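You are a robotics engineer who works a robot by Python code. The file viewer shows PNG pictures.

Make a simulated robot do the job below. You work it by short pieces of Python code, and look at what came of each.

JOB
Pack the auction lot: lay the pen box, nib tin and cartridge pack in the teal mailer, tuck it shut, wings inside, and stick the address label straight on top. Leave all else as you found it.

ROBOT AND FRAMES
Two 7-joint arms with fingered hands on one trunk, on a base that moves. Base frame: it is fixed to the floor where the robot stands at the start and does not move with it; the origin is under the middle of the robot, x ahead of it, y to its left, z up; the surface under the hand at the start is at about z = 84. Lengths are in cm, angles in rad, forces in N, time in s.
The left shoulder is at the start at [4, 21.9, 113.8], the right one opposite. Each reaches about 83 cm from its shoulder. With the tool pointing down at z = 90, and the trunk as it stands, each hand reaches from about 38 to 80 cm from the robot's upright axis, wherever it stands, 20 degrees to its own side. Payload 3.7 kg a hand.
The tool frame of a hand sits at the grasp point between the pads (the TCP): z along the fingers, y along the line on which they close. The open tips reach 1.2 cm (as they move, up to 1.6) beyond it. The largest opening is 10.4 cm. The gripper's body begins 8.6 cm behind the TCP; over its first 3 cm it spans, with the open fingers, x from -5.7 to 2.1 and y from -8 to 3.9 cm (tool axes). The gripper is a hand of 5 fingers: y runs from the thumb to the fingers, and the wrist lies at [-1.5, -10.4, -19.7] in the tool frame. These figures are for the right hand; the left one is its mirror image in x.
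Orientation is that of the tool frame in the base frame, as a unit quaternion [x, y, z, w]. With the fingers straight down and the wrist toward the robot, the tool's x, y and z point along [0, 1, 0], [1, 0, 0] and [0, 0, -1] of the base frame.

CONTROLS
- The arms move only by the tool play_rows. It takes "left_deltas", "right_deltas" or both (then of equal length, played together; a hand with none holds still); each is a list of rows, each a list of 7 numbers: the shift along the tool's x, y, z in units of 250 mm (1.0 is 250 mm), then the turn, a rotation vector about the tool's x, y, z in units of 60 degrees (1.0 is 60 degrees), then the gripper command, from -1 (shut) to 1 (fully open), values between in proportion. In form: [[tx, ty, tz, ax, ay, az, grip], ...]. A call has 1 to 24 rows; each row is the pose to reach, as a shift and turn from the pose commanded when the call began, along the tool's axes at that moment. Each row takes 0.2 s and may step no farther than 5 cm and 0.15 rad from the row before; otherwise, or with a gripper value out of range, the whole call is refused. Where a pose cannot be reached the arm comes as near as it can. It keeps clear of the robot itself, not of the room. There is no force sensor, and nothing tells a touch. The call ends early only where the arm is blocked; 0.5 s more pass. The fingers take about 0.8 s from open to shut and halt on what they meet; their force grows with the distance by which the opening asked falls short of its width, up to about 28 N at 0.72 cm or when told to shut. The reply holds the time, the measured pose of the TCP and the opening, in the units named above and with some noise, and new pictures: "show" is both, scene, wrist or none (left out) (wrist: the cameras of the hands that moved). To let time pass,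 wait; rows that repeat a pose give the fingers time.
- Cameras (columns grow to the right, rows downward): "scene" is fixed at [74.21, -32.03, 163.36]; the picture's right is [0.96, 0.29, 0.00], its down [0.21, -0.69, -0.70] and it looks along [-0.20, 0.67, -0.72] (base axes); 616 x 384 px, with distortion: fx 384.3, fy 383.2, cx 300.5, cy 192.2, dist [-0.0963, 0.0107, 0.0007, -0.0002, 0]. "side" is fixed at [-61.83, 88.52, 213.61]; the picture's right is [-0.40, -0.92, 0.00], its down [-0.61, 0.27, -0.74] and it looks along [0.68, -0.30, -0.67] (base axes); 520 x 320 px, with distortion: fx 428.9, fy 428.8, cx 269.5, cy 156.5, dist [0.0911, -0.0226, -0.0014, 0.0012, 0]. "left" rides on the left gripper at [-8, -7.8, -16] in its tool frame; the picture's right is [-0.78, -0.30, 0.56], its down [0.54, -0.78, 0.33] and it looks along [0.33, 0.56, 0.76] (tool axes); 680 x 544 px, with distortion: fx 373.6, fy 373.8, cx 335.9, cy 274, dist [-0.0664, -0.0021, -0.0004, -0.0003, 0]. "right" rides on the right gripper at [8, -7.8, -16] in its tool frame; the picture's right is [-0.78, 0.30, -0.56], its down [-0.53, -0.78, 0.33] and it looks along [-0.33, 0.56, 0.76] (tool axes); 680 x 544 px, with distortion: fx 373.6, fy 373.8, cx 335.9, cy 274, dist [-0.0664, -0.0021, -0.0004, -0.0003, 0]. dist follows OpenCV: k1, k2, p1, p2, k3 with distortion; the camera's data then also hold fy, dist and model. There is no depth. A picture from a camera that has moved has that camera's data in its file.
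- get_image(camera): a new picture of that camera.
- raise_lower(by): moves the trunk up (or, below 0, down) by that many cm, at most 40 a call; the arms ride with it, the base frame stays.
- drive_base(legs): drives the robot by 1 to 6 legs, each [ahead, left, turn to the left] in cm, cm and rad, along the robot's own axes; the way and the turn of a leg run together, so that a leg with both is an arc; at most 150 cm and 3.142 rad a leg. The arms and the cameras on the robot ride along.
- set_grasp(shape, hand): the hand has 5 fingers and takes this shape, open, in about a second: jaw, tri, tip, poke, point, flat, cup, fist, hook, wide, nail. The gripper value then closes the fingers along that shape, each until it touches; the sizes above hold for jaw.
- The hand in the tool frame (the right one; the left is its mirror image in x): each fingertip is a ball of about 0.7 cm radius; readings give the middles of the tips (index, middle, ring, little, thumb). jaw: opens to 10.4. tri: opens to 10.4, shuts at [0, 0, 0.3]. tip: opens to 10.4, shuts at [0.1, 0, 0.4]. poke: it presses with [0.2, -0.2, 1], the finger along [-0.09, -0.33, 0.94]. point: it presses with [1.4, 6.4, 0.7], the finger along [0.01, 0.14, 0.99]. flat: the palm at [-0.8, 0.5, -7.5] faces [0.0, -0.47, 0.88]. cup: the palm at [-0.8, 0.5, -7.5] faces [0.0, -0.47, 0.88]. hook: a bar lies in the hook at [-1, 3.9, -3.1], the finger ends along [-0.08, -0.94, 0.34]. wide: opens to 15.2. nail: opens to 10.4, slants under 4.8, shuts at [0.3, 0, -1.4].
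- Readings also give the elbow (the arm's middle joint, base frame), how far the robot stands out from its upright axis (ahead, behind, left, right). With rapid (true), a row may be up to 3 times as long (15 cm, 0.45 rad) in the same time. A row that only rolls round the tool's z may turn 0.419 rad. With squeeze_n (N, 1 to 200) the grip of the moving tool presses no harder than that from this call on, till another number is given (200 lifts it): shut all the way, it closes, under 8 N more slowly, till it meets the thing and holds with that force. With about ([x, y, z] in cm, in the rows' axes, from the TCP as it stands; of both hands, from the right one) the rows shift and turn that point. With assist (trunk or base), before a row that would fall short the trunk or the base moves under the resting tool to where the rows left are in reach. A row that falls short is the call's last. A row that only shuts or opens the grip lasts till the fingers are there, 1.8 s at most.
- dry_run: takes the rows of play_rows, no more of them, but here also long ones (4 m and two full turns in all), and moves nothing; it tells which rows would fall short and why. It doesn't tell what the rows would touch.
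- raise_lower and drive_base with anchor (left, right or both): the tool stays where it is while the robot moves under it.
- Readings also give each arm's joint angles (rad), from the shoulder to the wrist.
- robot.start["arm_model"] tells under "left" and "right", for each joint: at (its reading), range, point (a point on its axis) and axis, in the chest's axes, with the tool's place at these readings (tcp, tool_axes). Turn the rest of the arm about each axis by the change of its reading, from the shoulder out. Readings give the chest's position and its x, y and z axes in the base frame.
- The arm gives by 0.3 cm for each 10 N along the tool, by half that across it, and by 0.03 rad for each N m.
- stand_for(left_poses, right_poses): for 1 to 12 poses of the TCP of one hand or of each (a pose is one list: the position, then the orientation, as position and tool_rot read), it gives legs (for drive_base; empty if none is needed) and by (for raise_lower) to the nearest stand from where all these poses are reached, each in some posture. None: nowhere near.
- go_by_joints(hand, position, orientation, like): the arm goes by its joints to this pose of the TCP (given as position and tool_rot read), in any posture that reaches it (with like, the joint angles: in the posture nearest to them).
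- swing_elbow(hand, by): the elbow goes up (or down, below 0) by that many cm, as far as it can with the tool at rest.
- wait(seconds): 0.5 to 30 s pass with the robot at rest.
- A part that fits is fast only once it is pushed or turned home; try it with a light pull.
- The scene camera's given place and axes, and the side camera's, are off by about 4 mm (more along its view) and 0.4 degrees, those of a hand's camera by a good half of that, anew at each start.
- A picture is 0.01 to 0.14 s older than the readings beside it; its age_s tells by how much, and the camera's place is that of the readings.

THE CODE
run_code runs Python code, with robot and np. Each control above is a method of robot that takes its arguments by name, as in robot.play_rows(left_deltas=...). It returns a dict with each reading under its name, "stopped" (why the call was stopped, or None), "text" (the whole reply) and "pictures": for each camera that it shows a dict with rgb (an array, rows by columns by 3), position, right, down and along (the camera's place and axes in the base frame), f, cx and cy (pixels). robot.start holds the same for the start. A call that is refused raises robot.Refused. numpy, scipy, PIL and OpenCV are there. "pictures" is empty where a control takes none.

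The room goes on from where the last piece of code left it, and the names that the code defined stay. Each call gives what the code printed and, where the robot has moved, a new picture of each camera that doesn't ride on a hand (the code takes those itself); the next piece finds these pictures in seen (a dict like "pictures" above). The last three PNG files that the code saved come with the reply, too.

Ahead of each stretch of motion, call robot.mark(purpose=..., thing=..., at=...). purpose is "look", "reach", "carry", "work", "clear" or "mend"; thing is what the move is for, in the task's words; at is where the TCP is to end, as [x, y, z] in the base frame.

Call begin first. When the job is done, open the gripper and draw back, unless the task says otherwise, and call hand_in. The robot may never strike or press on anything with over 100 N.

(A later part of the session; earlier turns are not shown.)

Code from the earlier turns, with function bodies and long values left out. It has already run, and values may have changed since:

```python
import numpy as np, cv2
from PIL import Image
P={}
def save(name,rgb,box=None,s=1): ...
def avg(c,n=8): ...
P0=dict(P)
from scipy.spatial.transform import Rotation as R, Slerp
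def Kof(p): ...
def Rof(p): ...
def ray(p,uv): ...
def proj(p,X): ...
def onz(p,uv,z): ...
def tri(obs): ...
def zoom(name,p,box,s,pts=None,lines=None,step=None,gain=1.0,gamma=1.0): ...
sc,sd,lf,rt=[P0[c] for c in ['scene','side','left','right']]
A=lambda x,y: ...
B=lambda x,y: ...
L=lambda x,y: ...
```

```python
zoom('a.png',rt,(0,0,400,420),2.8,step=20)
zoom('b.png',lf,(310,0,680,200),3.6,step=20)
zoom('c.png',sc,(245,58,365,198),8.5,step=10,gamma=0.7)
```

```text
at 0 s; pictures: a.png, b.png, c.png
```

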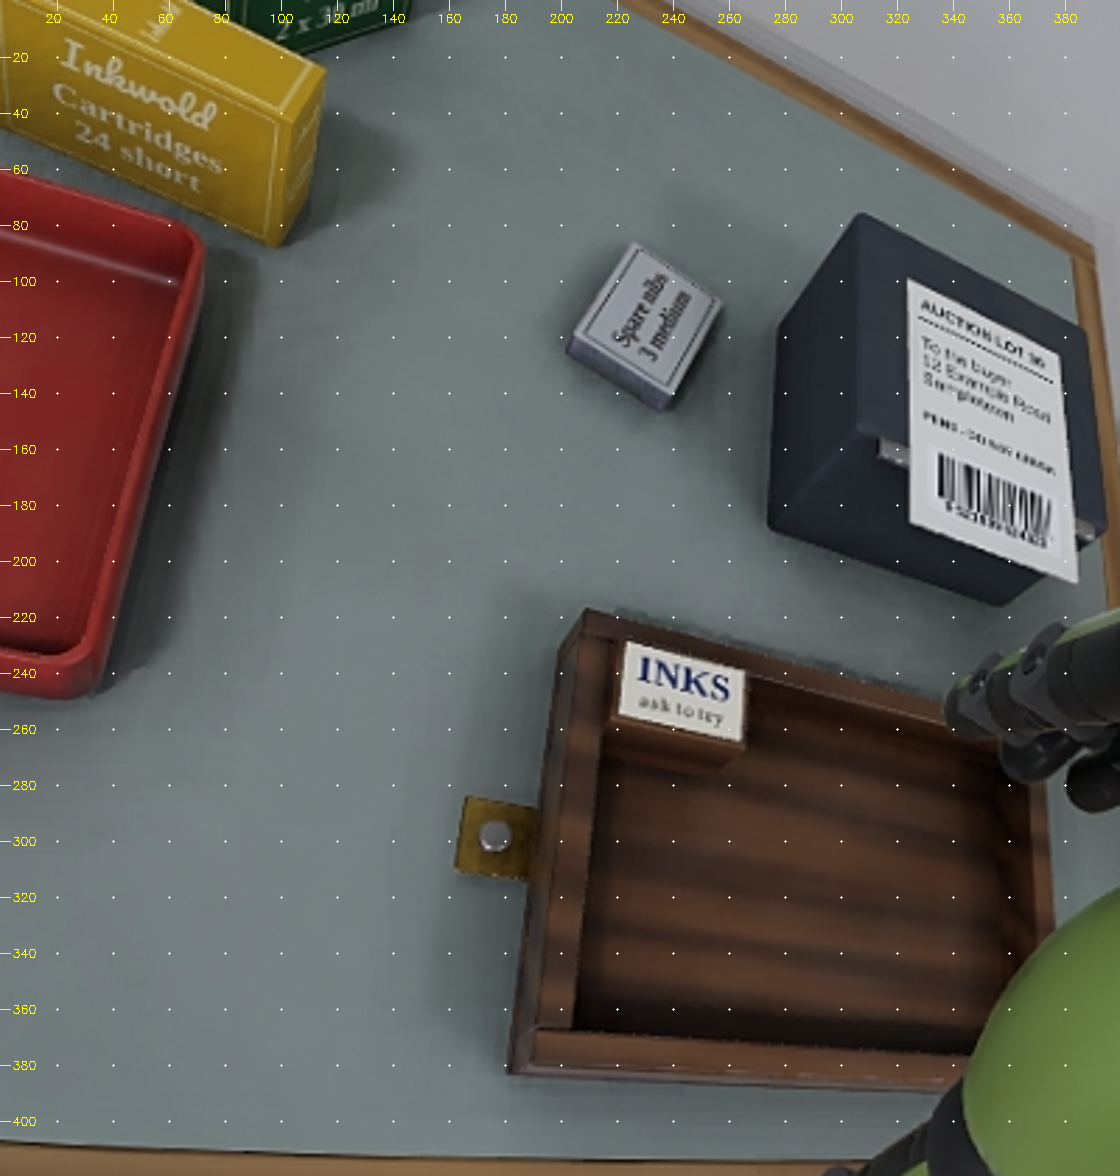

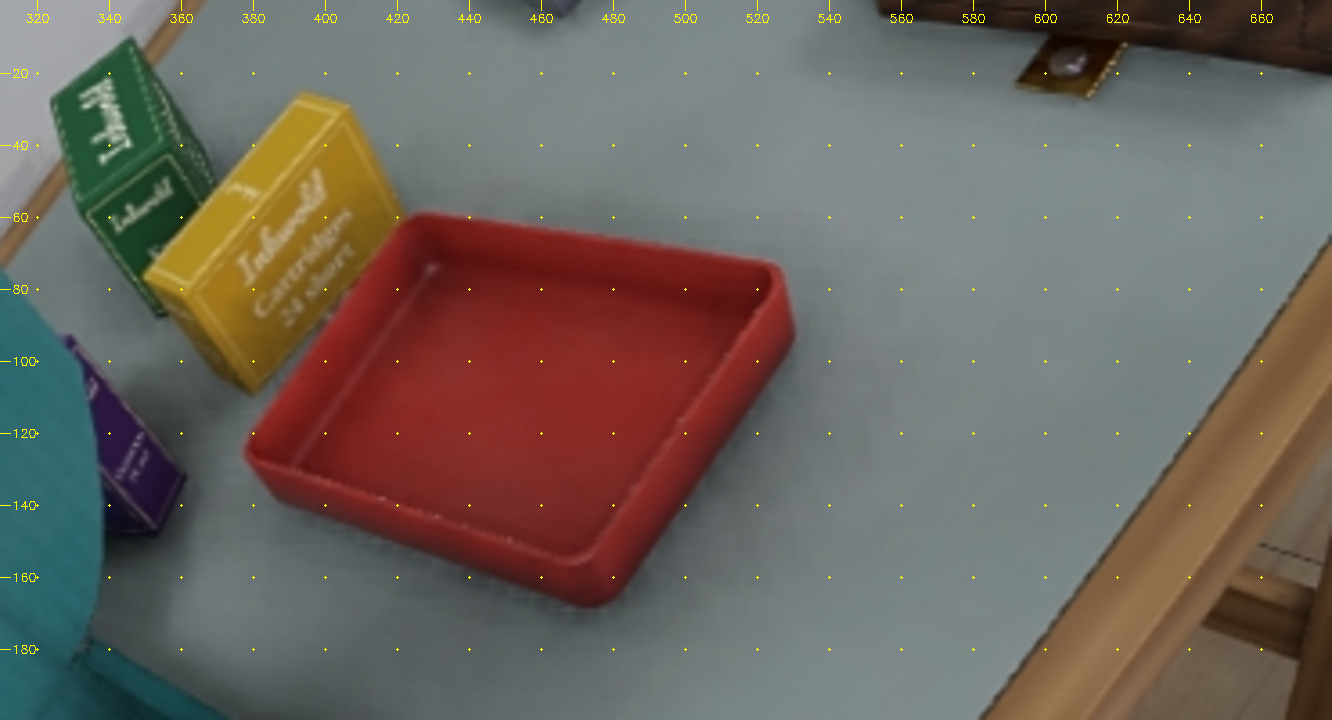

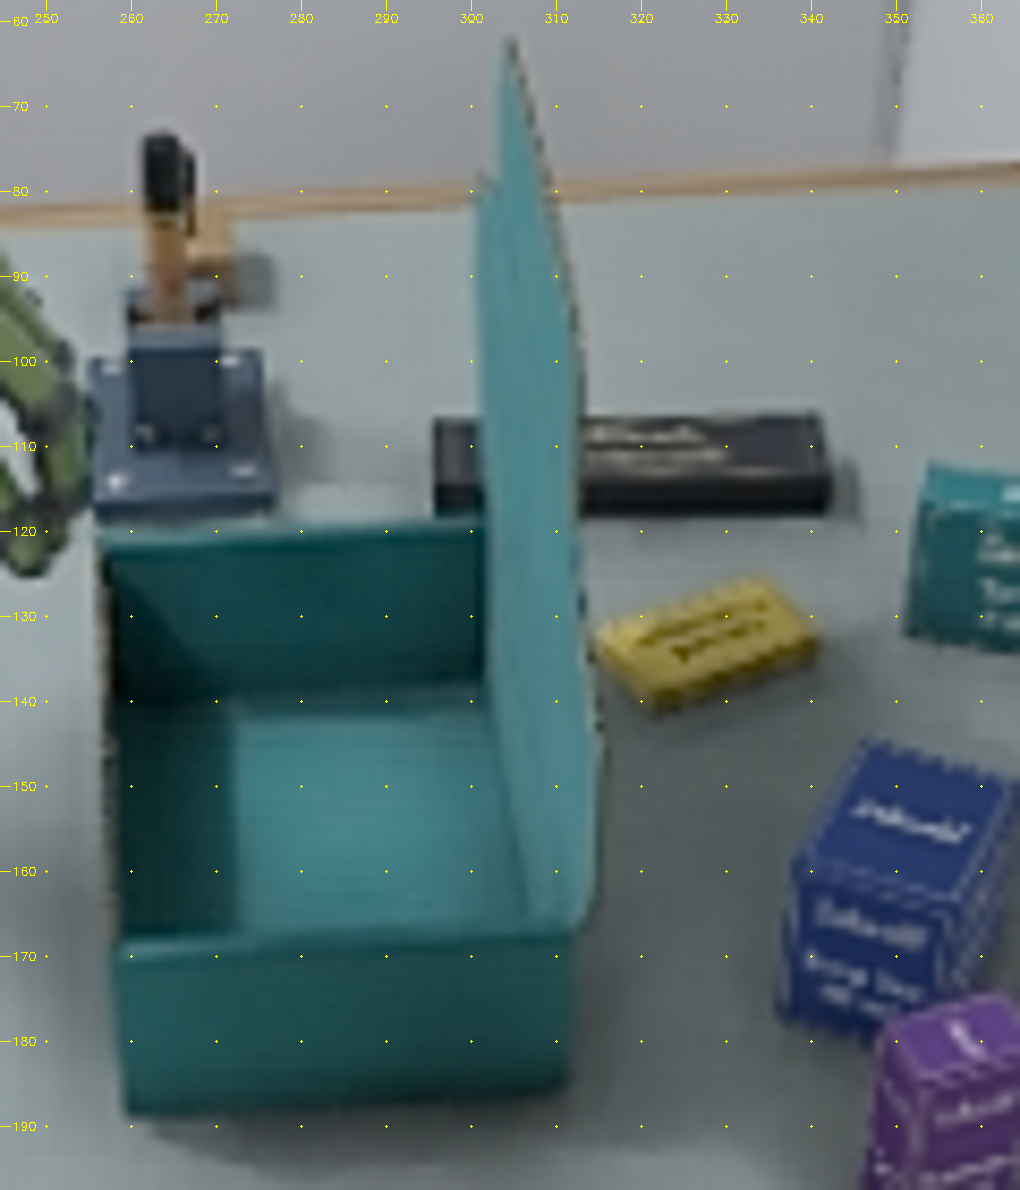

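```python
from scipy.optimize import least_squares
def Z(c,x0,y0,s): return lambda x,y:(c,(x0+(x+.5)/s-.5,y0+(y+.5)/s-.5))
Z1=Z('scene',240,190,6);Z2=Z('side',230,90,8);Z3=Z('side',145,135,8);Z4=Z('right',0,0,2.8);Z5=Z('left',310,0,3.6)
Z6=Z('scene',245,58,8.5);Z7=Z('left',0,30,2.4);Z8=Z('right',180,50,5);Z9=Z('scene',330,260,9)
OBS={
'labFL':[Z8(720,247),Z9(576,369),Z2(567,235)],'labFR':[Z8(992,383),Z9(667,687),Z2(654,180)],
'labNL':[Z8(724,683),Z9(78,424),Z2(718,321)],'labNR':[Z8(1025,793),Z9(141,748),Z2(802,259)],
'tinNL':[Z8(124,347),Z9(298,127),Z2(484,428)],'tinFL':[Z8(232,182),Z9(541,162),Z2(428,373)],
'tinFR':[Z8(389,288),Z9(531,299),Z2(489,347)],'tinNR':[Z8(298,455),Z9(287,263),Z2(545,402)],
'i1':[Z4(625,641),Z1(406,558)],'i2':[Z4(745,670),Z1(421,656)],'i3':[Z4(618,712),Z1(335,563)],'i4':[Z4(743,742),Z1(346,662)],
'y1':[Z4(291,122),Z1(704,238),Z5(348,104)],'y2':[Z4(326,70),Z1(769,234),Z5(302,91)],'y3':[Z1(682,79),Z5(184,287)],'y4':[Z1(748,77),Z5(143,275)],
'T_y5':[Z4(277,247),Z1(689,318)],
'screw':[Z4(494,835),Z5(1068,60)],'br1':[Z4(466,797),Z5(1016,86)],'br2':[Z4(454,872),Z5(1091,98)],
'g1':[Z1(880,87),Z5(80,203)],'g2':[Z1(1075,158),Z5(51,99),Z2(137,331)],'g3':[Z1(1042,232),Z5(131,36),Z2(209,321)],'g4':[Z1(845,157),Z5(166,146)],
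'FRt':[Z6(115,952),Z7(1043,497)],'T_FRb':[Z6(127,1117),Z7(1104,568)],'BRt':[Z6(578,925),Z7(806,353),Z3(886,331)],
'FLt':[Z6(98,535),Z3(755,752)],'T_FLb':[Z3(757,853)],'T_BRb':[Z6(568,1088)],'T_BLb':[Z3(546,677)],
'wingR':[Z7(717,76),Z3(948,113)],'lidR':[Z7(556,164),Z3(862,140)],
'T_dNL':[Z8(472,692),Z2(643,405)],'T_dNR':[Z8(888,834),Z9(272,945)],
'dFL':[Z8(636,127),Z9(660,280),Z2(512,236)],
'penFL':[Z6(822,413),Z3(112,650)],'penFR':[Z6(833,476),Z3(196,600)],'penNL':[Z6(434,418),Z3(303,845)],'penNR':[Z6(434,481),Z3(388,793)],
'cFL':[Z6(760,574),Z3(334,587)],'cFR':[Z6(823,630),Z3(377,530)],'cNL':[Z6(593,632),Z3(478,628)],
}
def corr(p,d):
    q=dict(p);M=Rof(p);q['position']=np.array(p['position'])+M@d[:3];M2=M@R.from_rotvec(d[3:]).as_matrix()
    q['right'],q['down'],q['along']=M2.T;return q
cams=['scene','side','left','right'];names=list(OBS)
X0=np.array([tri([(P0[c],uv) for c,uv in OBS[n]])[0] if len(OBS[n])>1 else onz(P0[OBS[n][0][0]],OBS[n][0][1],84.5) for n in names])
def res(v):
    D=v[:24].reshape(4,6);zt=v[24];X=v[25:].reshape(-1,3);C={c:corr(P0[c],D[i]) for i,c in enumerate(cams)};r=[]
    for i,c in enumerate(cams):
        k=1 if i<2 else .55
        r+=list(D[i,:3]/(np.array([.3,.3,.5])*k))+list(D[i,3:]/(.005*k))
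    for n,x in zip(names,X):
        for c,uv in OBS[n]: r+=list((proj(C[c],x)[0]-uv)/.5)
        if n.startswith('T_'): r.append((x[2]-zt)/.05)
    return np.array(r)
s=least_squares(res,np.r_[np.zeros(24),84.5,X0.ravel()],loss='soft_l1')
DC=dict(zip(cams,s.x[:24].reshape(4,6)));ZT=s.x[24];XX=dict(zip(names,s.x[25:].reshape(-1,3)))
print(ZT,{c:(d[:3],np.degrees(d[3:])) for c,d in DC.items()})
C0={c:corr(P0[c],DC[c]) for c in cams}
for n in names: print(n,XX[n],[np.round(np.linalg.norm(proj(C0[c],XX[n])[0]-uv),1) for c,uv in OBS[n]])
```

```text
84.22796395391671 {'scene': (array([0.17, 0.09, 0.46]), array([-0.16,  0.28, -0.38])), 'side': (array([-0.02, -0.09,  0.06]), array([ 0.2 , -0.05,  0.04])), 'left': (array([-0.12,  0.07,  0.11]), array([-0.05, -0.05, -0.01])), 'right': (array([ 0.13,  0.16, -0.02]), array([-0.05,  0.05, -0.01]))}
labFL [82.14 10.26 91.6 ] [np.float64(0.1), np.float64(0.1), np.float64(0.1)]
labFR [85.07  3.19 91.69] [np.float64(0.0), np.float64(0.1), np.float64(0.3)]
labNL [71.55  5.81 91.45] [np.float64(0.1), np.float64(0.2), np.float64(0.3)]
labNR [74.52 -1.21 91.52] [np.float64(0.1), np.float64(0.1), np.float64(0.2)]
tinNL [74.89 18.94 85.36] [np.float64(0.1), np.float64(0.3), np.float64(0.2)]
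tinFL [81.14 19.68 85.24] [np.float64(0.1), np.float64(0.2), np.float64(0.5)]
tinFR [81.46 15.59 85.38] [np.float64(0.1), np.float64(0.1), np.float64(0.2)]
tinNR [75.36 14.9  85.41] [np.float64(0.2), np.float64(0.4), np.float64(0.3)]
i1 [63.43 11.4  87.79] [np.float64(0.0), np.float64(0.1)]
i2 [65.07  7.68 87.8 ] [np.float64(0.0), np.float64(0.1)]
i3 [61.08 10.45 87.93] [np.float64(0.2), np.float64(0.5)]
i4 [62.62  6.64 87.92] [np.float64(0.1), np.float64(0.1)]
y1 [71.08 28.14 89.6 ] [np.float64(0.2), np.float64(0.3), np.float64(0.2)]
y2 [73.71 28.86 89.63] [np.float64(0.2), np.float64(0.8), np.float64(0.2)]
y3 [68.59 36.33 89.87] [np.float64(0.3), np.float64(0.1)]
y4 [71.25 37.29 89.68] [np.float64(0.3), np.float64(0.1)]
T_y5 [71.09 28.09 84.22] [np.float64(0.1), np.float64(0.2)]
screw [57.16 11.42 84.28] [np.float64(0.0), np.float64(0.0)]
br1 [57.86 12.71 83.98] [np.float64(0.2), np.float64(0.3)]
br2 [55.67 11.82 83.94] [np.float64(0.2), np.float64(0.2)]
g1 [76.81 37.67 90.46] [np.float64(0.3), np.float64(0.1)]
g2 [85.3  36.22 90.31] [np.float64(0.2), np.float64(0.2), np.float64(0.3)]
g3 [84.42 32.08 90.33] [np.float64(0.7), np.float64(0.2), np.float64(0.3)]
g4 [76.04 33.79 90.21] [np.float64(0.6), np.float64(0.3)]
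FRt [41.35 38.84 91.66] [np.float64(0.4), np.float64(0.1)]
T_FRb [41.43 38.83 84.23] [np.float64(0.4), np.float64(0.1)]
BRt [55.1  44.5  91.54] [np.float64(0.9), np.float64(0.2), np.float64(0.6)]
FLt [32.42 59.92 91.74] [np.float64(0.4), np.float64(0.5)]
T_FLb [32.5  60.01 84.23] [np.float64(0.0)]
T_BRb [55.17 44.53 84.23] [np.float64(0.0)]
T_BLb [46.43 65.74 84.23] [np.float64(0.0)]
wingR [ 57.33  39.77 102.82] [np.float64(0.0), np.float64(0.1)]
lidR [ 54.2   45.43 106.02] [np.float64(0.1), np.float64(0.9)]
T_dNL [73.89  9.03 84.23] [np.float64(0.1), np.float64(0.4)]
T_dNR [78.39 -1.76 84.23] [np.float64(0.0), np.float64(0.1)]
dFL [83.72 13.17 91.46] [np.float64(0.1), np.float64(0.2), np.float64(0.2)]
penFL [54.92 84.6  86.1 ] [np.float64(0.1), np.float64(0.2)]
penFR [56.38 80.18 86.13] [np.float64(0.1), np.float64(0.1)]
penNL [39.64 79.15 86.3 ] [np.float64(0.2), np.float64(0.2)]
penNR [40.99 74.82 86.24] [np.float64(0.2), np.float64(0.2)]
cFL [54.96 73.69 85.44] [np.float64(0.2), np.float64(0.3)]
cFR [58.07 70.8  85.35] [np.float64(0.2), np.float64(0.2)]
cNL [49.61 67.99 85.42] [np.float64(0.2), np.float64(0.2)]
at 0 s; pictures: none, as the robot has not moved
```

```python
TH=np.radians(22.7)
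RT=R.from_euler('z',TH).as_matrix()
def T(p): return np.array(p,float)@RT      # base -> table (u,v,z)
def Bs(p): return np.array(p,float)@RT.T   # table -> base
for n in names:
    if n[0] in 'ltpcFBTwdg' or n[0]=='y': print(n,T(XX[n]))
sc,sd,lf,rt=[C0[c] for c in cams]
def tr(*o): 
    X,e=tri([(C0[c],uv) for c,uv in o]);return T(X),e
Zb=Z('side',120,90,5);Za=Z('scene',240,55,7)
print('pen top',tr(Z6(163,135),Zb(362,722)))
print('teal',tr(Za(800,403),Z3(236,408)),tr(Za(1015,432),Z3(193,317)))
print('red',tr(Za(990,583),Z3(414,245)),tr(Za(1083,598),Z3(402,192)))
print('blue base',T(onz(sc,Za(675,860)[1],ZT)),'top',[T(onz(sc,Za(*q)[1],91)) for q in [(688,728),(752,630),(877,660),(828,762)]])
print('purple base',T(onz(sc,Za(775,1055)[1],ZT)))
print('vise',[T(onz(sd,Zb(*q)[1],85)) for q in [(293,885),(360,950),(483,853),(415,790)]])
print('table',T(onz(sc,Za(918,155)[1],ZT)),T(onz(sd,Zb(870,48)[1],ZT)),T(onz(sd,Zb(1298,272)[1],ZT)))
print('base edge',[T(onz(sc,(x/2.5,y/2.5),z)) for z in (15,25) for x,y in [(470,790),(500,860),(490,950),(420,745)]])
print('red tray',[T(onz(sc,Z1(*q)[1],87)) for q in [(243,105),(570,68),(623,250),(275,305)]])
print('wood tray',[T(onz(sc,Z1(*q)[1],87.3)) for q in [(62,572),(433,538),(503,1028),(73,1070)]],tr(Z1(433,538),Z4(585,609)))
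AM=robot.start['arm_model']
def fk(h,q,full=False):
    m=AM[h];M=np.eye(3);t=np.zeros(3);pts=[];axs=[]
    for i in range(7):
        a=np.array(m['axis'][i]);a=a/np.linalg.norm(a);p=np.array(m['point'][i])
        pts.append(M@p+t);axs.append(M@a)
        Ri=cv2.Rodrigues(a*(q[i]-m['at'][i]))[0]
        t=t+M@(p-Ri@p);M=M@Ri
    P_=M@np.array(m['tcp'])+t;Rm=M@np.array(m['tool_axes']).T
    return (P_,Rm,np.array(pts),np.array(axs)) if full else (P_,Rm)
def ik(h,p,Rm,q0,it=80,w0=0.02):
    lo,hi=np.array(AM[h]['range']).T;lo=lo+.04;hi=hi-.04;q=np.array(q0,float)
    for k in range(it):
        P_,M,pts,axs=fk(h,q,True)
        e=np.r_[p-P_,20*cv2.Rodrigues(Rm@M.T)[0].ravel()]
        if np.linalg.norm(e)<.02:break
        J=np.r_[np.cross(axs,P_-pts).T,20*axs.T]
        free=np.ones(7)
        for _ in range(2):
            Jf=J*free;dq=Jf.T@np.linalg.solve(Jf@Jf.T+4*np.eye(6),e)
            bad=((q<=lo+1e-6)&(dq<0))|((q>=hi-1e-6)&(dq>0))
            if not bad.any():break
            free[bad]=0
        dq*=min(1,.3/np.abs(dq).max());q=np.clip(q+dq,lo,hi)
    return q,np.linalg.norm(e)
def Rzy(z,y):
    z=np.array(z,float);z/=np.linalg.norm(z);y=np.array(y,float);y-=z*(y@z);y/=np.linalg.norm(y);return np.array([np.cross(y,z),y,z]).T
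def Rdown(yaw,tilt=0):
    # table frame; yaw: heading of tool y (deg from +u); tilt: fingers lean toward +y
    a=np.radians(yaw);t=np.radians(tilt);f=np.array([np.cos(a),np.sin(a),0])
    return Rzy(f*np.sin(t)-np.array([0,0,np.cos(t)]),f*np.cos(t)+np.array([0,0,np.sin(t)]))
Q0={h:np.array(AM[h]['at']) for h in AM}
def test(st,poses):
    out=[]
    for h,p,M in poses:
        q,e=ik(h,np.array(p)-st,M,Q0[h]);out.append((round(e,1),round(q[3],2),round(q[5],2)))
    return out
poses=[('left',[75,55,85.4],Rdown(-93)),('left',[76.4,43.3,85.3],Rdown(-66)),('left',[63,31.3,85.6],Rdown(0)),('left',[58,35.5,85.6],Rdown(0)),('right',[78.8,-14.2,85.3],Rdown(75)),('right',[58,27,85.6],Rdown(0))]
for st in [(15,25,113.7),(20,22,113.7),(20,28,113.7),(22,20,113.7),(18,31,113.7)]:
    print(st,[tuple(float(x) for x in t) for t in test(np.array(st),poses)])
```

```text
labFL [ 79.74 -22.23  91.6 ]
labFR [ 79.71 -29.89  91.69]
labNL [ 68.25 -22.25  91.45]
labNR [ 68.28 -29.88  91.52]
tinNL [ 76.4  -11.43  85.36]
tinFL [ 82.44 -13.16  85.24]
tinFR [ 81.17 -17.05  85.38]
tinNR [ 75.27 -15.34  85.41]
y1 [76.43 -1.47 89.6 ]
y2 [79.14 -1.82 89.63]
y3 [77.3   7.04 89.87]
y4 [80.12  6.9  89.68]
T_y5 [76.43 -1.52 84.22]
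g1 [85.4   5.11 90.46]
g2 [92.67  0.5  90.31]
g3 [90.26 -2.98 90.33]
g4 [83.19  1.83 90.21]
FRt [53.13 19.87 91.66]
T_FRb [53.21 19.83 84.23]
BRt [68.   19.79 91.54]
FLt [53.03 42.77 91.74]
T_FLb [53.14 42.82 84.23]
T_BRb [68.08 19.79 84.23]
T_BLb [68.2  42.73 84.23]
wingR [ 68.23  14.57 102.82]
lidR [ 67.53  21.   106.02]
T_dNL [ 71.65 -20.18  84.23]
T_dNR [ 71.64 -31.87  84.23]
dFL [ 82.32 -20.16  91.46]
penFL [83.32 56.85 86.1 ]
penFR [82.95 52.21 86.13]
penNL [67.11 57.72 86.3 ]
penNR [66.68 53.21 86.24]
cFL [79.14 46.78 85.44]
cFR [80.9  42.91 85.35]
cNL [72.   43.58 85.42]
pen top (array([56.95, 58.96, 99.56]), array([0.53, 0.53]))
teal (array([85.86, 45.79, 91.69]), array([0.96, 0.96])) (array([94.8 , 42.84, 90.83]), array([0.03, 0.03]))
red (array([90.77, 31.7 , 90.9 ]), array([0.03, 0.03])) (array([94.24, 29.74, 91.3 ]), array([0.08, 0.08]))
blue base [75.76 22.49 84.23] top [array([75.91, 23.21, 91.  ]), array([79.7 , 29.23, 91.  ]), array([84.59, 26.8 , 91.  ]), array([81.19, 20.65, 91.  ])]
purple base [77.85 11.12 84.23]
vise [array([60.14, 65.14, 85.  ]), array([52.73, 65.14, 85.  ]), array([52.56, 54.38, 85.  ]), array([60.2 , 54.26, 85.  ])]
table [100.    80.21  84.23] [100.   -40.62  84.23] [ 46.85 -40.38  84.23]
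base edge [array([18.6 , 17.38, 15.  ]), array([24.34,  4.97, 15.  ]), array([23.68, -8.87, 15.  ]), array([ 9.26, 26.44, 15.  ]), array([21.15, 12.29, 25.  ]), array([26.5 ,  0.72, 25.  ]), array([ 25.88, -12.19,  25.  ]), array([12.44, 20.74, 25.  ])]
red tray [array([58.44,  9.83, 87.  ]), array([73.17, 10.66, 87.  ]), array([73.7,  0.2, 87. ]), array([59.02, -1.24, 87.  ])]
wood tray [array([ 50.2 , -13.05,  87.3 ]), array([ 64.08, -12.91,  87.3 ]), array([ 64.12, -31.4 ,  87.3 ]), array([ 50.21, -31.42,  87.3 ])] (array([ 64.1 , -12.78,  87.07]), array([0.01, 0.01]))
(15, 25, 113.7) [(0.4, 0.13, -1.67), (6.5, 1.48, -0.38), (6.5, 2.11, -0.77), (3.0, 2.24, -0.93), (3.9, 0.31, -1.46), (0.0, 1.95, -1.8)]
(20, 22, 113.7) [(0.0, 0.77, -1.74), (3.1, 1.47, -0.47), (3.7, 2.24, -0.91), (0.0, 2.4, -1.8), (0.0, 0.57, -1.51), (0.0, 2.02, -1.92)]
(20, 28, 113.7) [(0.0, 0.95, -1.68), (4.3, 1.59, -0.35), (7.6, 2.24, -0.84), (4.5, 2.38, -0.99), (0.8, 0.13, -1.57), (0.0, 2.18, -1.9)]
(22, 20, 113.7) [(0.0, 0.87, -1.75), (0.0, 1.37, -1.39), (2.3, 2.3, -0.98), (0.1, 2.47, -1.79), (0.0, 0.87, -1.45), (0.0, 2.01, -1.97)]
(18, 31, 113.7) [(0.0, 0.85, -1.65), (6.6, 1.62, -0.29), (9.9, 2.2, -0.78), (6.5, 2.32, -0.91), (3.8, 0.32, -1.53), (0.0, 2.18, -1.83)]
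at 0 s; pictures: none, as the robot has not moved
```

```python
def ik(h,p,Rm,q0,w0=0.05,margin=.04):
    lo,hi=np.array(AM[h]['range']).T;lo=lo+margin;hi=hi-margin;q0=np.clip(np.array(q0,float),lo+1e-4,hi-1e-4);cache={}
    def f(q):
        P_,M,pts,axs=fk(h,q,True)
        cache['J']=np.r_[np.cross(axs,P_-pts).T,20*axs.T,w0*np.eye(7)]
        return np.r_[P_-p,20*cv2.Rodrigues(M@Rm.T)[0].ravel(),w0*(q-q0)]
    def J(q): f(q);return cache['J']
    s=least_squares(f,q0,J,bounds=(lo,hi),max_nfev=60)
    return s.x,np.linalg.norm(s.fun[:6])
rng=np.random.default_rng(0)
def iks(h,p,Rm,n=10):
    lo,hi=np.array(AM[h]['range']).T;out=[]
    for k in range(n):
        q0=Q0[h] if k==0 else np.array([.6,.6,0,1.5,0,0,0])+rng.normal(size=7)*[.5,.4,.8,.4,1.3,1.2,1.3]
        q,e=ik(h,p,Rm,q0)
        out.append((e,q))
    return out
for h,p,M in poses:
    print(h,p)
    for e,q in iks(h,np.array(p)-[20,24,113.7],M,6): print('  ',round(e,1),q,fk(h,q,True)[2][3]+[20,24,113.7])
```

```text
left [75, 55, 85.4]
   0.0 [ 0.98  0.45 -0.17  0.84  1.08 -1.91 -1.61] [48.85 59.27 99.67]
   0.0 [ 1.07  0.62 -0.64  0.84 -1.63  1.72  1.59] [ 47.9  63.1 102.5]
   0.0 [ 0.99  0.46 -0.18  0.84  1.08 -1.91 -1.6 ] [48.84 59.34 99.7 ]
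   0.0 [ 1.32  0.74 -1.36  0.84 -1.08  1.48  1.54] [ 47.86  65.72 108.18]
   0.0 [ 0.98  0.44 -0.14  0.84  1.04 -1.92 -1.61] [48.95 58.96 99.54]
   0.0 [ 1.35  0.75 -1.44  0.84 -1.03  1.46  1.52] [ 47.93  65.8  108.81]
left [76.4, 43.3, 85.3]
   0.0 [ 0.83  0.47 -0.43  1.3   1.17 -1.51 -0.82] [46.26 59.32 95.88]
   0.0 [ 0.91  0.58 -0.66  1.3   1.35 -1.37 -0.77] [46.28 62.18 98.49]
   0.1 [ 1.05 -0.36  0.96  1.29  2.82  1.92  1.47] [50.71 36.01 99.8 ]
   0.0 [ 0.95  0.63 -0.76  1.3   1.42 -1.31 -0.76] [46.34 63.17 99.74]
   0.0 [ 1.62  0.74 -1.96  1.3  -0.9   0.76  2.21] [ 48.53  65.69 114.34]
   0.0 [ 1.18  0.74 -1.21  1.3   1.7  -1.08 -0.76] [ 46.9   65.8  105.25]
left [63, 31.3, 85.6]
   0.0 [ 0.69  0.43 -0.92  2.15  0.3  -1.82  1.04] [43.72 57.38 91.94]
   0.0 [ 0.42  0.15 -0.61  2.15  0.   -1.88  0.63] [38.37 49.49 85.79]
   14.9 [ 1.98 -0.36  2.53  2.02 -1.01 -1.3  -1.89] [ 52.11  35.5  124.26]
   0.0 [ 0.92  0.54 -1.17  2.15 -2.68  1.73 -1.87] [46.7  60.43 97.37]
   0.0 [ 0.81  0.5  -1.06  2.15  0.4  -1.77  1.17] [45.42 59.27 94.84]
   0.0 [ 0.32 -0.02 -0.47  2.15 -0.17 -1.86  0.4 ] [35.58 44.25 84.3 ]
left [58, 35.5, 85.6]
   0.0 [ 0.5   0.52 -0.79  2.37  0.26 -1.88  0.97] [38.67 60.25 89.77]
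   0.0 [ 0.31  0.3  -0.57  2.37  0.06 -1.93  0.66] [34.77 54.09 85.18]
   0.9 [ 0.05 -0.36 -0.17  2.38  2.76  1.79  2.96] [27.37 34.19 84.38]
   0.0 [ 0.05 -0.36 -0.2   2.37 -0.42 -1.79 -0.13] [27.2  34.14 84.38]
   0.0 [ 0.17  0.05 -0.4   2.37 -0.14 -1.92  0.33] [31.19 46.51 82.9 ]
   0.0 [ 0.6   0.6  -0.91  2.37  0.34 -1.84  1.1 ] [40.31 62.27 92.28]
right [78.8, -14.2, 85.3]
   0.0 [ 1.22  0.56 -0.53  0.42  1.33 -1.63 -1.6 ] [ 50.13 -14.24 105.85]
   0.0 [ 1.19  0.42  0.21  0.42  0.59 -1.75 -1.69] [ 51.33 -11.49 104.87]
   0.0 [ 1.22  0.35  0.59  0.42  0.19 -1.79 -1.77] [ 52.12 -10.01 105.29]
   0.0 [ 1.24  0.32  0.74  0.42  0.03 -1.79 -1.81] [ 52.43  -9.5  105.63]
   0.0 [ 1.19  0.46  0.02  0.42  0.79 -1.73 -1.66] [ 50.96 -12.25 104.91]
   0.0 [1.49 0.27 1.92 0.42 1.89 1.64 1.12] [ 53.81  -8.31 110.48]
right [58, 27, 85.6]
   0.0 [ 1.    0.2  -1.37  2.07  0.42 -1.92  1.51] [50.62 -2.52 97.13]
   0.0 [ 0.14 -0.36 -0.68  2.07 -0.6  -1.81  0.36] [29.56 14.28 85.04]
   0.0 [ 1.57  0.17 -1.87  2.07 -2.32  1.57 -1.14] [ 55.44  -1.69 113.05]
   0.0 [ 0.97  0.19 -1.34  2.07  0.38 -1.94  1.47] [50.05 -2.28 96.18]
   0.0 [ 1.17  0.22 -1.52  2.07 -2.58  1.84 -1.47] [ 52.8   -3.13 101.56]
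   0.0 [ 0.38 -0.12 -0.85  2.07 -0.31 -1.97  0.7 ] [36.6   7.26 85.11]
at 0 s; pictures: none, as the robot has not moved
```

```python
def hand_caps(h,w,shape='jaw'):
    C=[]
    for i,(x,dz) in enumerate([(.6,0),(-1.1,0),(-2.8,-.4),(-4.3,-1.9)]):
        xm=[1.2,-.9,-2.9,-4.7][i]
        mcp=(xm,2.0,-9.0+[0,0,-.2,-.6][i]);pip=((x+xm)/2,2.6+.36*w,-4.5+dz*.6);tip=(x,w/2+.7,.5+dz)
        C+=[('f%d'%i,mcp,pip,1.0),('f%d'%i,pip,tip,.8),('palm',mcp,(-1.5+(xm+1.7)*.6,-4.5,-13.5),1.7)]
    tm=(0,-(2.2+.3*w),-4.6)
    C+=[('th',(0,-3.3,-10),tm,1.5),('th',tm,(0,-(w/2+.7),.4),.8),('wrist',(-1.5,-6.3,-14.3),(-1.5,-10.4,-19.7),3.9),('cam',(8,-7.8,-16),(8.4,-8.5,-17),2.1),('cam',(8.4,-8.5,-17),(0,-9,-17.5),.7)]
    s=np.array([1 if h=='right' else -1,1,1])
    return [(n,np.array(a)*s,np.array(b)*s,r) for n,a,b,r in C]
def draw_caps(name,p,box,s,caps,**k):
    zoom(name,p,box,s,**k);im=np.array(Image.open(name));x0,y0=box[:2]
    for n,a,b,r in caps:
        for t in np.linspace(0,1,4):
            X=a+t*(b-a);d=(X-p['position'])@Rof(p)[:,2]
            if d<3: continue
            uv=proj(p,X)[0];cv2.circle(im,(int((uv[0]-x0+.5)*s),int((uv[1]-y0+.5)*s)),int(r*p['f']/d*s),(255,0,255),1,cv2.LINE_AA)
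    Image.fromarray(im).save(name)
def pose_b(r,h): return np.array(r[h+'_position']),R.from_quat(r[h+'_tool_rot']).as_matrix()
def caps_b(r,h):
    p,M=pose_b(r,h);return [(n,p+M@a,p+M@b,q) for n,a,b,q in hand_caps(h,r[h+'_grip_width'])]
S=robot.start
cp=caps_b(S,'left')+caps_b(S,'right')
draw_caps('a.png',sc,(135,140,300,305),6,cp,gamma=.7)
draw_caps('b.png',sc,(135,10,275,135),7,cp,gamma=.7)
draw_caps('c.png',sd,(255,90,395,200),7,cp,gamma=.7)
d=robot.dry_run(left_deltas=[[0,.2,0,0,0,0,1],[0,.4,0,0,0,0,1]])
print(d)
```

```text
{'stopped': None, 'text': 'every row is in reach\nleft fingertips at the last pose, as now bent (base frame): [[47.2, 43.7, 103.2], [47.3, 45.4, 103.1], [47.4, 47.1, 103.5], [47.1, 48.6, 105.4], [35.5, 44.3, 103.3]]', 'every row is in reach': '', 'left fingertips at the last pose, as now bent (base frame)': [[47.2, 43.7, 103.2], [47.3, 45.4, 103.1], [47.4, 47.1, 103.5], [47.1, 48.6, 105.4], [35.5, 44.3, 103.3]], 'pictures': {}}
at 0 s; pictures: scene, side, a.png, b.png, c.png
```

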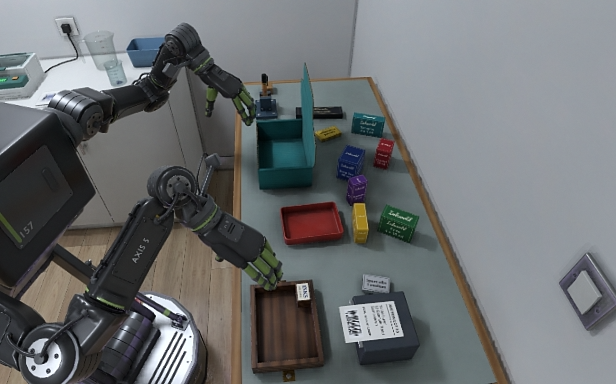

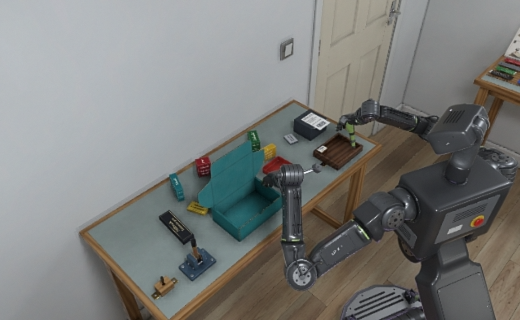

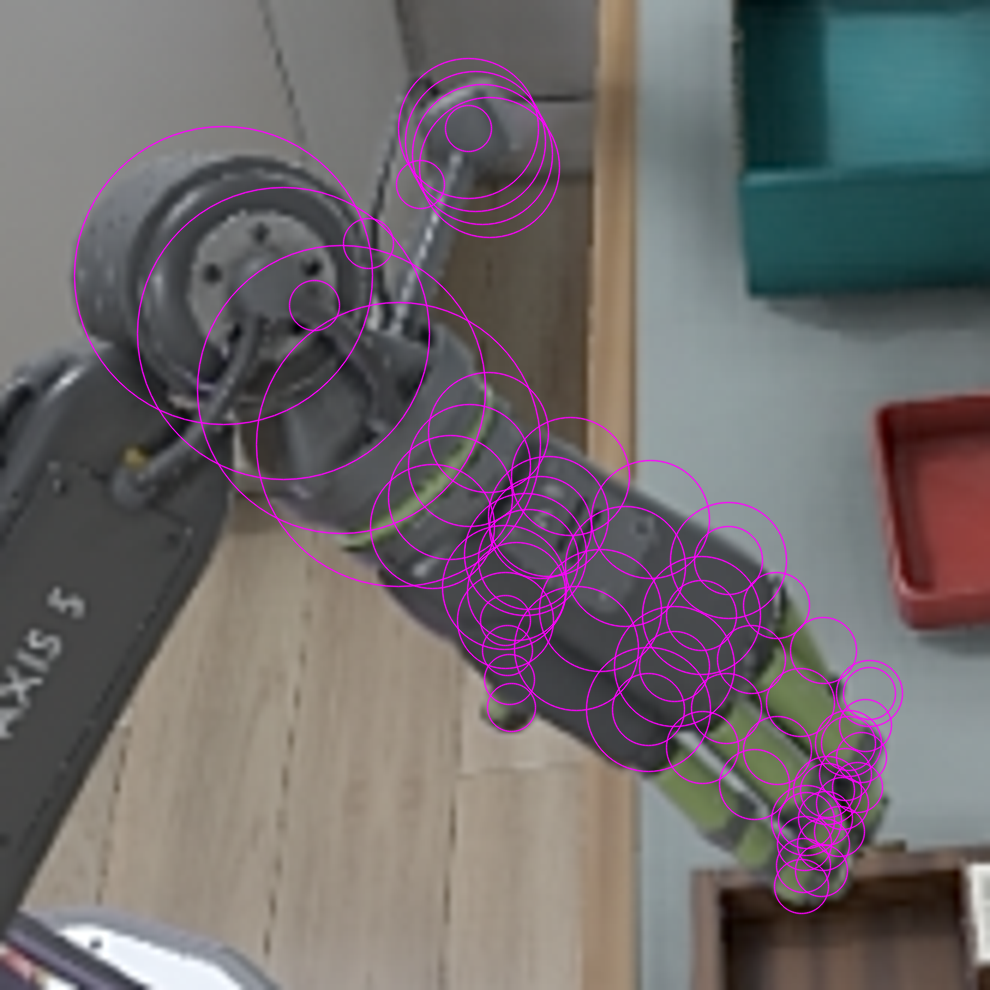

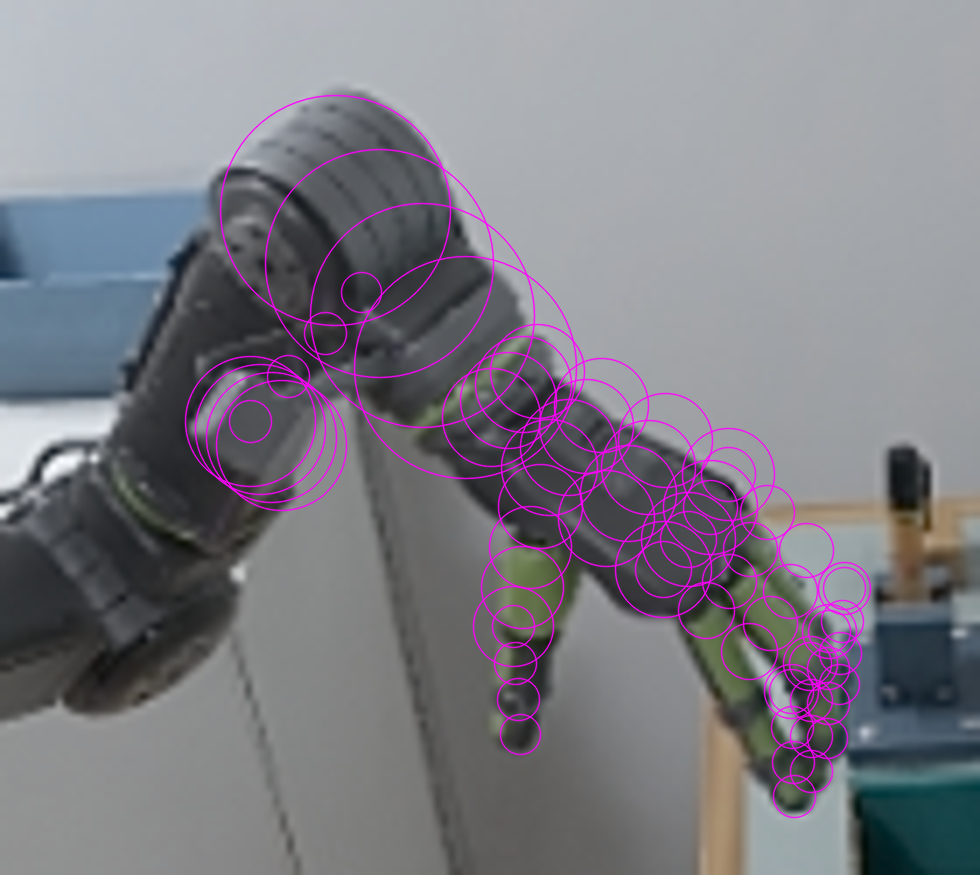

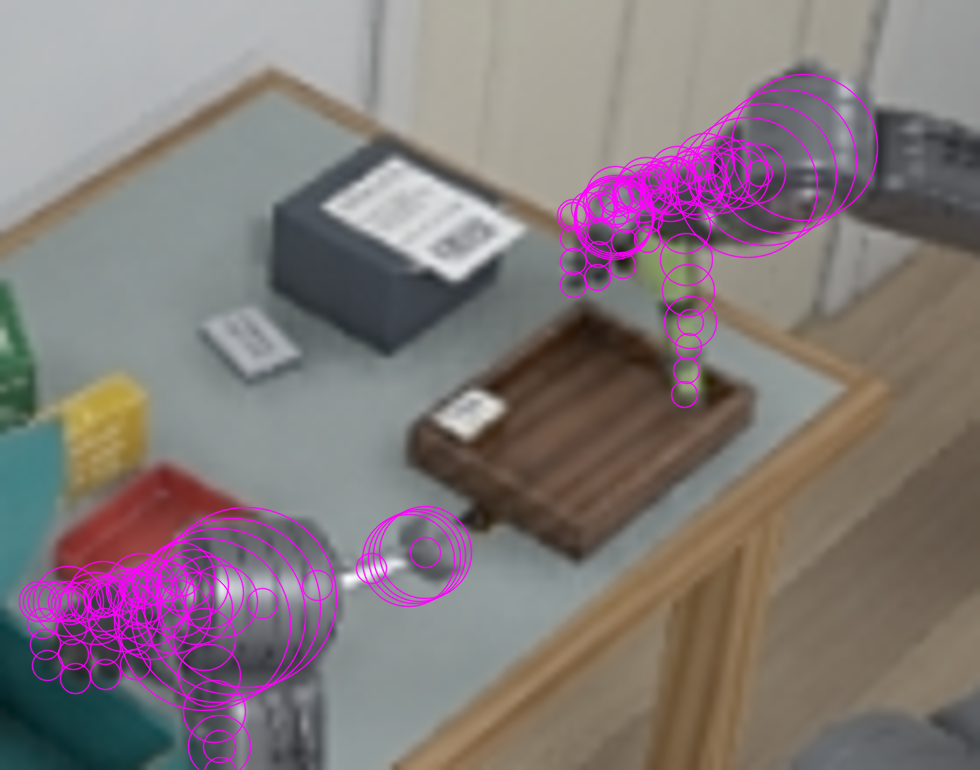

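```python
ZT=84.2
def box(c,s,yaw=0,M=None): return (np.array(c,float),np.array(s,float)/2,R.from_euler('z',yaw,degrees=True).as_matrix() if M is None else M)
def bb(u0,u1,v0,v1,z0,z1): return box([(u0+u1)/2,(v0+v1)/2,(z0+z1)/2],[u1-u0,v1-v0,z1-z0])
W={'table':bb(46.8,100,-40.5,80,78,ZT),'wall':bb(100,110,-60,100,0,200),
'front':bb(53.15,53.5,19.8,42.8,ZT,91.7),'back':bb(67.75,68.1,19.8,42.8,ZT,91.7),'sideR':bb(53.15,68.1,19.8,20.75,ZT,91.7),'sideL':bb(53.15,68.1,41.85,42.8,ZT,91.7),
'lid':bb(67.4,68.1,21,41.6,91.7,113.2),'wingR':bb(67.5,68.4,14.5,21,92,105),'wingL':bb(67.5,68.4,41.6,48.1,92,105),
'vise':bb(52.5,60.2,54.2,65.2,ZT,86),'visepost':bb(54,59,56.5,63,ZT,92),'visepen':bb(55.8,58.2,57.5,61,90,100),
'teal':box([90,43,87.7],[9.6,3.2,7],-18),'red':box([91.5,29,87.7],[5,7,7],-25),'blue':box([80.3,25,87.7],[6,7.3,7],-26),'purple':box([79,14,88],[5,6,8],-30),
'yellow':box([78.2,2.6,87],[3,8.8,5.6],-6),'green':box([87.9,1.1,87.3],[8.6,4.2,6.2],-33),'redtray':bb(58.4,73.7,-1.3,10.7,ZT,87),
'wood':bb(50.1,64.2,-31.5,-12.8,ZT,87.3),'inks':bb(60.2,63,-18.4,-13.8,ZT,87.9),'disp':bb(71.1,82.4,-31.9,-20.15,ZT,91.6)}
def sdf(X,b):
    q=np.abs((X-b[0])@b[2])-b[1];return np.linalg.norm(np.maximum(q,0),axis=-1)+np.minimum(q.max(-1),0)
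def caps_t(h,p,M,w): return [(n,p+M@a,p+M@b,r) for n,a,b,r in hand_caps(h,w)]
def clear(caps,skip=(),Wd=None):
    Wd=Wd or W;t=np.linspace(0,1,7)[:,None]
    X=np.concatenate([a+t*(b-a) for n,a,b,r in caps]);rr=np.repeat([c[3] for c in caps],7);nn=np.repeat([c[0] for c in caps],7);o={}
    for k,b in Wd.items():
        if k in skip: continue
        d=sdf(X,b)-rr;i=d.argmin();o[k]=(round(float(d[i]),1),str(nn[i]))
    return o
def near(o,lim=2.5): return {k:v for k,v in sorted(o.items(),key=lambda x:x[1][0]) if v[0]<lim}
def roll(M,deg): return M@R.from_euler('y',deg,degrees=True).as_matrix()
st=np.array([17,30,119.7])
poses=[('left',[74.5,55,85.9],Rdown(-93),6),('left',[76.4,43.3,85.8],roll(Rdown(-70),-15),6),('left',[60.7,31.3,86.2],Rdown(0),6),('left',[60.7,35,88.1],roll(Rdown(0),-15),5.5),
('right',[78.8,-14.0,85.8],Rdown(-16),7.6),('right',[60.7,27.2,88.1],Rdown(90),7.4),('right',[60.7,27.2,88.1],Rdown(0),7.4),('right',[50.9,-16.3,106.5],Rdown(-22.7),10.4),
('right',[69,-26,91.5],Rzy([1,0,-.27],[0,0,-1]),2),('right',[55.5,31.3,93],Rzy([1,0,-.45],[0,0,-1]),2)]
for h,p,M,w in poses:
    p=np.array(p);print(h,p,near(clear(caps_t(h,p,M,w))))
    for e,q in iks(h,p-st,M,4): print('  ',round(e,1),q,fk(h,q,True)[2][3]+st)
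```

```text
left [74.5 55.  85.9] {'table': (0.4, 'f0')}
   0.0 [ 1.01  0.32 -0.25  0.65  1.03 -1.73 -1.66] [ 47.47  61.32 105.37]
   0.0 [ 1.3   0.55 -1.5   0.65 -0.99  1.36  1.48] [ 48.01  66.42 112.4 ]
   11.1 [ 1.8  -0.12  2.53  1.52 -1.36 -1.23  2.96] [ 52.    48.86 125.55]
   0.0 [ 1.04  0.09  0.49  0.65  0.25 -1.88 -1.87] [ 48.88  55.55 105.32]
left [76.4 43.3 85.8] {'table': (-0.0, 'f2'), 'wingL': (0.3, 'cam'), 'teal': (0.7, 'f3')}
   0.0 [ 1.09  0.1  -0.16  0.48  0.88 -1.56 -1.16] [ 49.75  54.51 106.87]
   0.0 [ 1.25 -0.16  1.31  0.47 -0.59 -1.61 -1.49] [ 51.07  48.55 110.45]
   0.0 [ 1.31 -0.17  1.58  0.47  2.3   1.56  1.6 ] [ 51.43  48.38 111.76]
   0.0 [ 1.48 -0.09  2.4   0.48 -1.63 -1.38 -1.6 ] [ 52.3   50.02 115.45]
left [60.7 31.3 86.2] {'table': (0.7, 'f0'), 'lid': (0.9, 'f3'), 'back': (1.3, 'f0'), 'front': (1.7, 'th')}
   0.0 [ 0.59  0.24 -0.98  1.95  0.09 -1.72  1.01] [39.25 57.52 94.56]
   0.0 [ 0.11 -0.36 -0.4   1.95 -0.5  -1.55  0.21] [26.1  39.78 90.8 ]
   0.0 [ 0.79  0.33 -1.2   1.95  0.25 -1.68  1.24] [43.04 60.33 98.76]
   0.0 [ 0.24 -0.13 -0.56  1.95  2.82  1.66 -2.68] [29.91 46.48 89.79]
left [60.7 35.  88.1] {'sideL': (0.2, 'f3'), 'lid': (1.1, 'f0'), 'wingL': (1.4, 'f3'), 'back': (1.5, 'f2'), 'front': (2.0, 'th'), 'table': (2.3, 'f2')}
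   0.0 [ 0.38  0.33 -0.65  2.11  0.24 -1.54  0.89] [33.6  60.81 92.17]
   0.0 [ 0.3   0.21 -0.53  2.11  0.16 -1.57  0.74] [31.66 57.37 90.47]
   0.0 [ 0.69  0.58 -1.04  2.11 -2.74  1.41 -1.87] [39.16 67.69 99.37]
   6.5 [ 0.05 -0.3   0.11  2.1  -2.82  1.48  2.96] [24.37 42.42 89.61]
right [ 78.8 -14.   85.8] {'disp': (-0.5, 'f3'), 'table': (0.3, 'f0')}
   0.0 [ 0.96  0.87 -0.97  1.14  0.86 -0.93  0.56] [ 39.26 -15.38 108.18]
   2.3 [ 0.71  0.39  0.21  1.08 -2.82  1.22  2.96] [41.29 -4.54 98.75]
   0.0 [ 1.75  0.77 -2.53  1.13 -1.65  0.38 -2.22] [ 44.35 -13.41 122.39]
   0.0 [ 0.85  0.81 -0.74  1.14  0.76 -1.01  0.47] [ 39.05 -14.2  105.8 ]
right [60.7 27.2 88.1] {'lid': (0.3, 'palm'), 'sideR': (0.8, 'th'), 'wingR': (1.4, 'wrist'), 'back': (1.9, 'f3')}
   0.0 [ 0.83  0.45 -0.91  1.67  1.31 -1.34 -0.66] [ 43.23  -4.5  100.8 ]
   0.0 [ 0.88  0.48 -0.99  1.67  1.36 -1.28 -0.65] [ 43.8   -5.38 102.12]
   0.0 [ 0.7   0.33 -0.7   1.67  1.17 -1.51 -0.72] [41.55 -1.3  97.38]
   0.0 [ 1.03  0.55 -1.21  1.67  1.48 -1.12 -0.62] [ 45.26  -7.13 105.9 ]
right [60.7 27.2 88.1] {'lid': (0.4, 'f0'), 'back': (1.0, 'f0'), 'sideR': (1.2, 'f3'), 'wingR': (1.3, 'f3'), 'front': (1.5, 'th')}
   0.0 [ 0.96  0.41 -1.33  2.    0.4  -1.67  1.37] [ 45.62  -2.86 102.91]
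   10.6 [ 0.08 -0.18 -0.04  2.07 -2.82  1.46  2.96] [25.43 13.51 88.78]
   0.0 [ 1.13  0.43 -1.51  2.    0.51 -1.6   1.52] [ 47.7   -3.53 107.05]
   0.0 [ 0.7   0.31 -1.05  2.    0.2  -1.76  1.1 ] [41.5  -0.09 96.88]
right [ 50.9 -16.3 106.5] {}
   0.0 [ 1.54  1.87 -1.29  2.25  1.27 -1.3   0.82] [ 13.5  -23.08 120.43]
   11.8 [ 0.27  0.33  0.29  2.47  2.82  1.97 -2.96] [30.77 -2.83 91.46]
   11.7 [-1.11  1.03  1.42  1.99 -1.42  1.08  2.96] [  7.9  -20.37 112.89]
   6.3 [ 0.28  0.41  0.83  2.35 -2.68  1.97  2.96] [30.19 -6.14 92.74]
right [ 69.  -26.   91.5] {'disp': (1.1, 'th'), 'wood': (1.2, 'f0')}
   0.0 [ 0.5   0.32  0.8   1.51  0.34 -1.62  2.37] [36.3  -3.52 94.36]
   0.0 [ 0.66  1.46 -0.98  1.51 -1.69  0.59  0.06] [ 24.93 -23.49 116.2 ]
   0.0 [ 0.33  1.41 -0.59  1.51 -1.74  0.65  0.04] [ 24.4  -23.31 114.46]
   0.0 [ 0.35  0.49  0.61  1.51  0.57 -1.52  2.58] [31.79 -7.97 94.4 ]
right [55.5 31.3 93. ] {'front': (-0.9, 'f2')}
   8.2 [-0.18 -0.36 -0.55  2.33 -0.47 -1.7   2.96] [17.2  20.09 90.63]
   8.2 [-0.18 -0.36 -0.55  2.33 -0.47 -1.7   2.96] [17.2  20.09 90.63]
   0.0 [ 0.99  0.15 -1.44  2.1  -2.59  1.97  1.65] [ 47.54   5.15 102.66]
   0.0 [ 0.06 -0.36 -0.77  2.1   2.54  1.94  0.42] [24.14 20.41 90.71]
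at 0 s; pictures: none, as the robot has not moved
```

```python
def show(r):
    for k,v in r.items():
        if k not in('text','pictures','arm_model'): print(k,':',v)
def pose_t(r,h):
    p,M=pose_b(r,h);return T(p),RT.T@M
def leg_to(r,u,v,head=TH):
    x,y,a=r['robot x, y, heading'];d=R.from_euler('z',-a).apply(Bs([u,v,0])-[x,y,0])[:2];th=head-a
    V=np.eye(2) if abs(th)<1e-4 else np.array([[np.sin(th),np.cos(th)-1],[1-np.cos(th),np.sin(th)]])/th
    l=np.linalg.solve(V,d);return [float(l[0]),float(l[1]),float(th)]
robot.mark(purpose='reach',thing='pen box',at=Bs([74.5,55,86]).tolist())
r=robot.raise_lower(by=5)
lg=leg_to(r,19,31);print(lg)
r=robot.drive_base(legs=[lg],anchor='right')
show(r)
print(T(r['chest position']),pose_t(r,'left')[0],pose_t(r,'right')[0],T(r['left_elbow']),T(r['right_elbow']))
```

```text
[12.45306721759212, 34.25705613010131, 0.3991897402027128]
stopped : None
time : 9.3
left_position : [16.94, 89.21, 108.54]
left_tool_rot : [0.553, 0.833, -0.001, 0.0]
left_grip_width : 10.35
left_shape : jaw
left_fingertips : [[-0.56, 5.81, 0.21], [1.19, 5.86, 0.42], [2.74, 6.03, -0.03], [4.17, 5.72, -1.88], [-0.02, -5.85, 0.17]]
left_joint angles : [-0.262, 1.124, 1.018, 2.218, 1.391, -1.78, 0.26]
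left_elbow : [-12.86, 83.81, 107.02]
right_position : [53.07, 4.91, 105.68]
right_tool_rot : [0.707, 0.707, 0.001, -0.001]
right_grip_width : 10.34
right_shape : jaw
right_fingertips : [[0.54, 5.78, 0.32], [-1.14, 5.85, 0.45], [-2.8, 5.93, -0.03], [-4.33, 5.69, -1.96], [0.04, -5.84, 0.17]]
right_joint angles : [0.881, 2.126, -0.887, 2.267, 1.415, -0.916, 0.833]
right_elbow : [18.41, -12.56, 129.63]
trunk travel left (down, up) : [-42.4, 4.7]
robot x, y, heading : [5.37, 36.15, 0.4]
stands out : [39.0, 32.8, 57.9, 56.5]
chest position : [5.26, 36.12, 118.75]
chest axes : [[0.9208, 0.39, 0.0005], [-0.39, 0.9208, 0.0], [-0.0005, -0.0002, 1.0]]
[ 18.79  31.29 118.75] [ 50.05  75.76 108.54] [ 50.85 -15.95 105.68] [ 20.48  82.28 107.02] [ 12.14 -18.69 129.63]
at 9 s; pictures: scene, side
```

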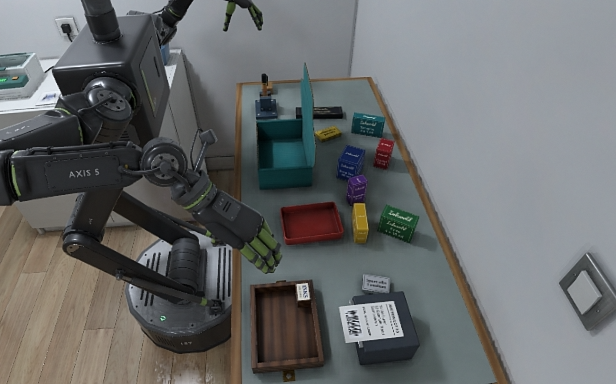

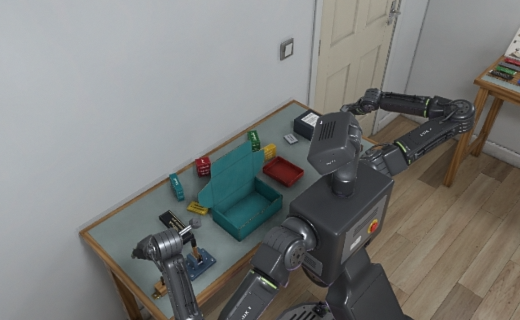

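```python
def cam(c,n=5):
    a=[robot.get_image(camera=c) for i in range(n)]
    ps=[x['pictures'][c] for x in a];p=dict(ps[-1]);p['rgb']=np.mean([x['rgb'].astype(float) for x in ps],0)
    for k in('position','right','down','along'): p[k]=np.mean([x[k] for x in ps],0)
    raw=dict(p);p=corr(p,DC[c])
    p['position']=T(p['position'])
    for k in('right','down','along'): p[k]=T(p[k])
    p['raw']=raw;p['cam']=c
    return p      # in table axes
def tocam(p):
    p=dict(p)
    for k in('position','right','down','along'): p[k]=T(p[k])
    return p
CT={c:tocam(C0[c]) for c in cams}
XT={n:T(x) for n,x in XX.items()}
L1=cam('left');R1=cam('right')
pts=np.array(list(XT.values()))
def vis(p,X): 
    X=np.array(X);c=(X-p['position'])@Rof(p);return X[(c[:,2]>3)&(np.hypot(c[:,0],c[:,1])<1.3*c[:,2])]
zoom('a.png',L1,(0,0,680,544),2,pts=vis(L1,pts),step=40)
zoom('b.png',R1,(0,0,680,544),2,pts=vis(R1,pts),step=40)
print(list(robot.get_image(camera='left').keys()))
```

```text
['stopped', 'text', 'taken', 'pictures']
at 9 s; pictures: a.png, b.png
```

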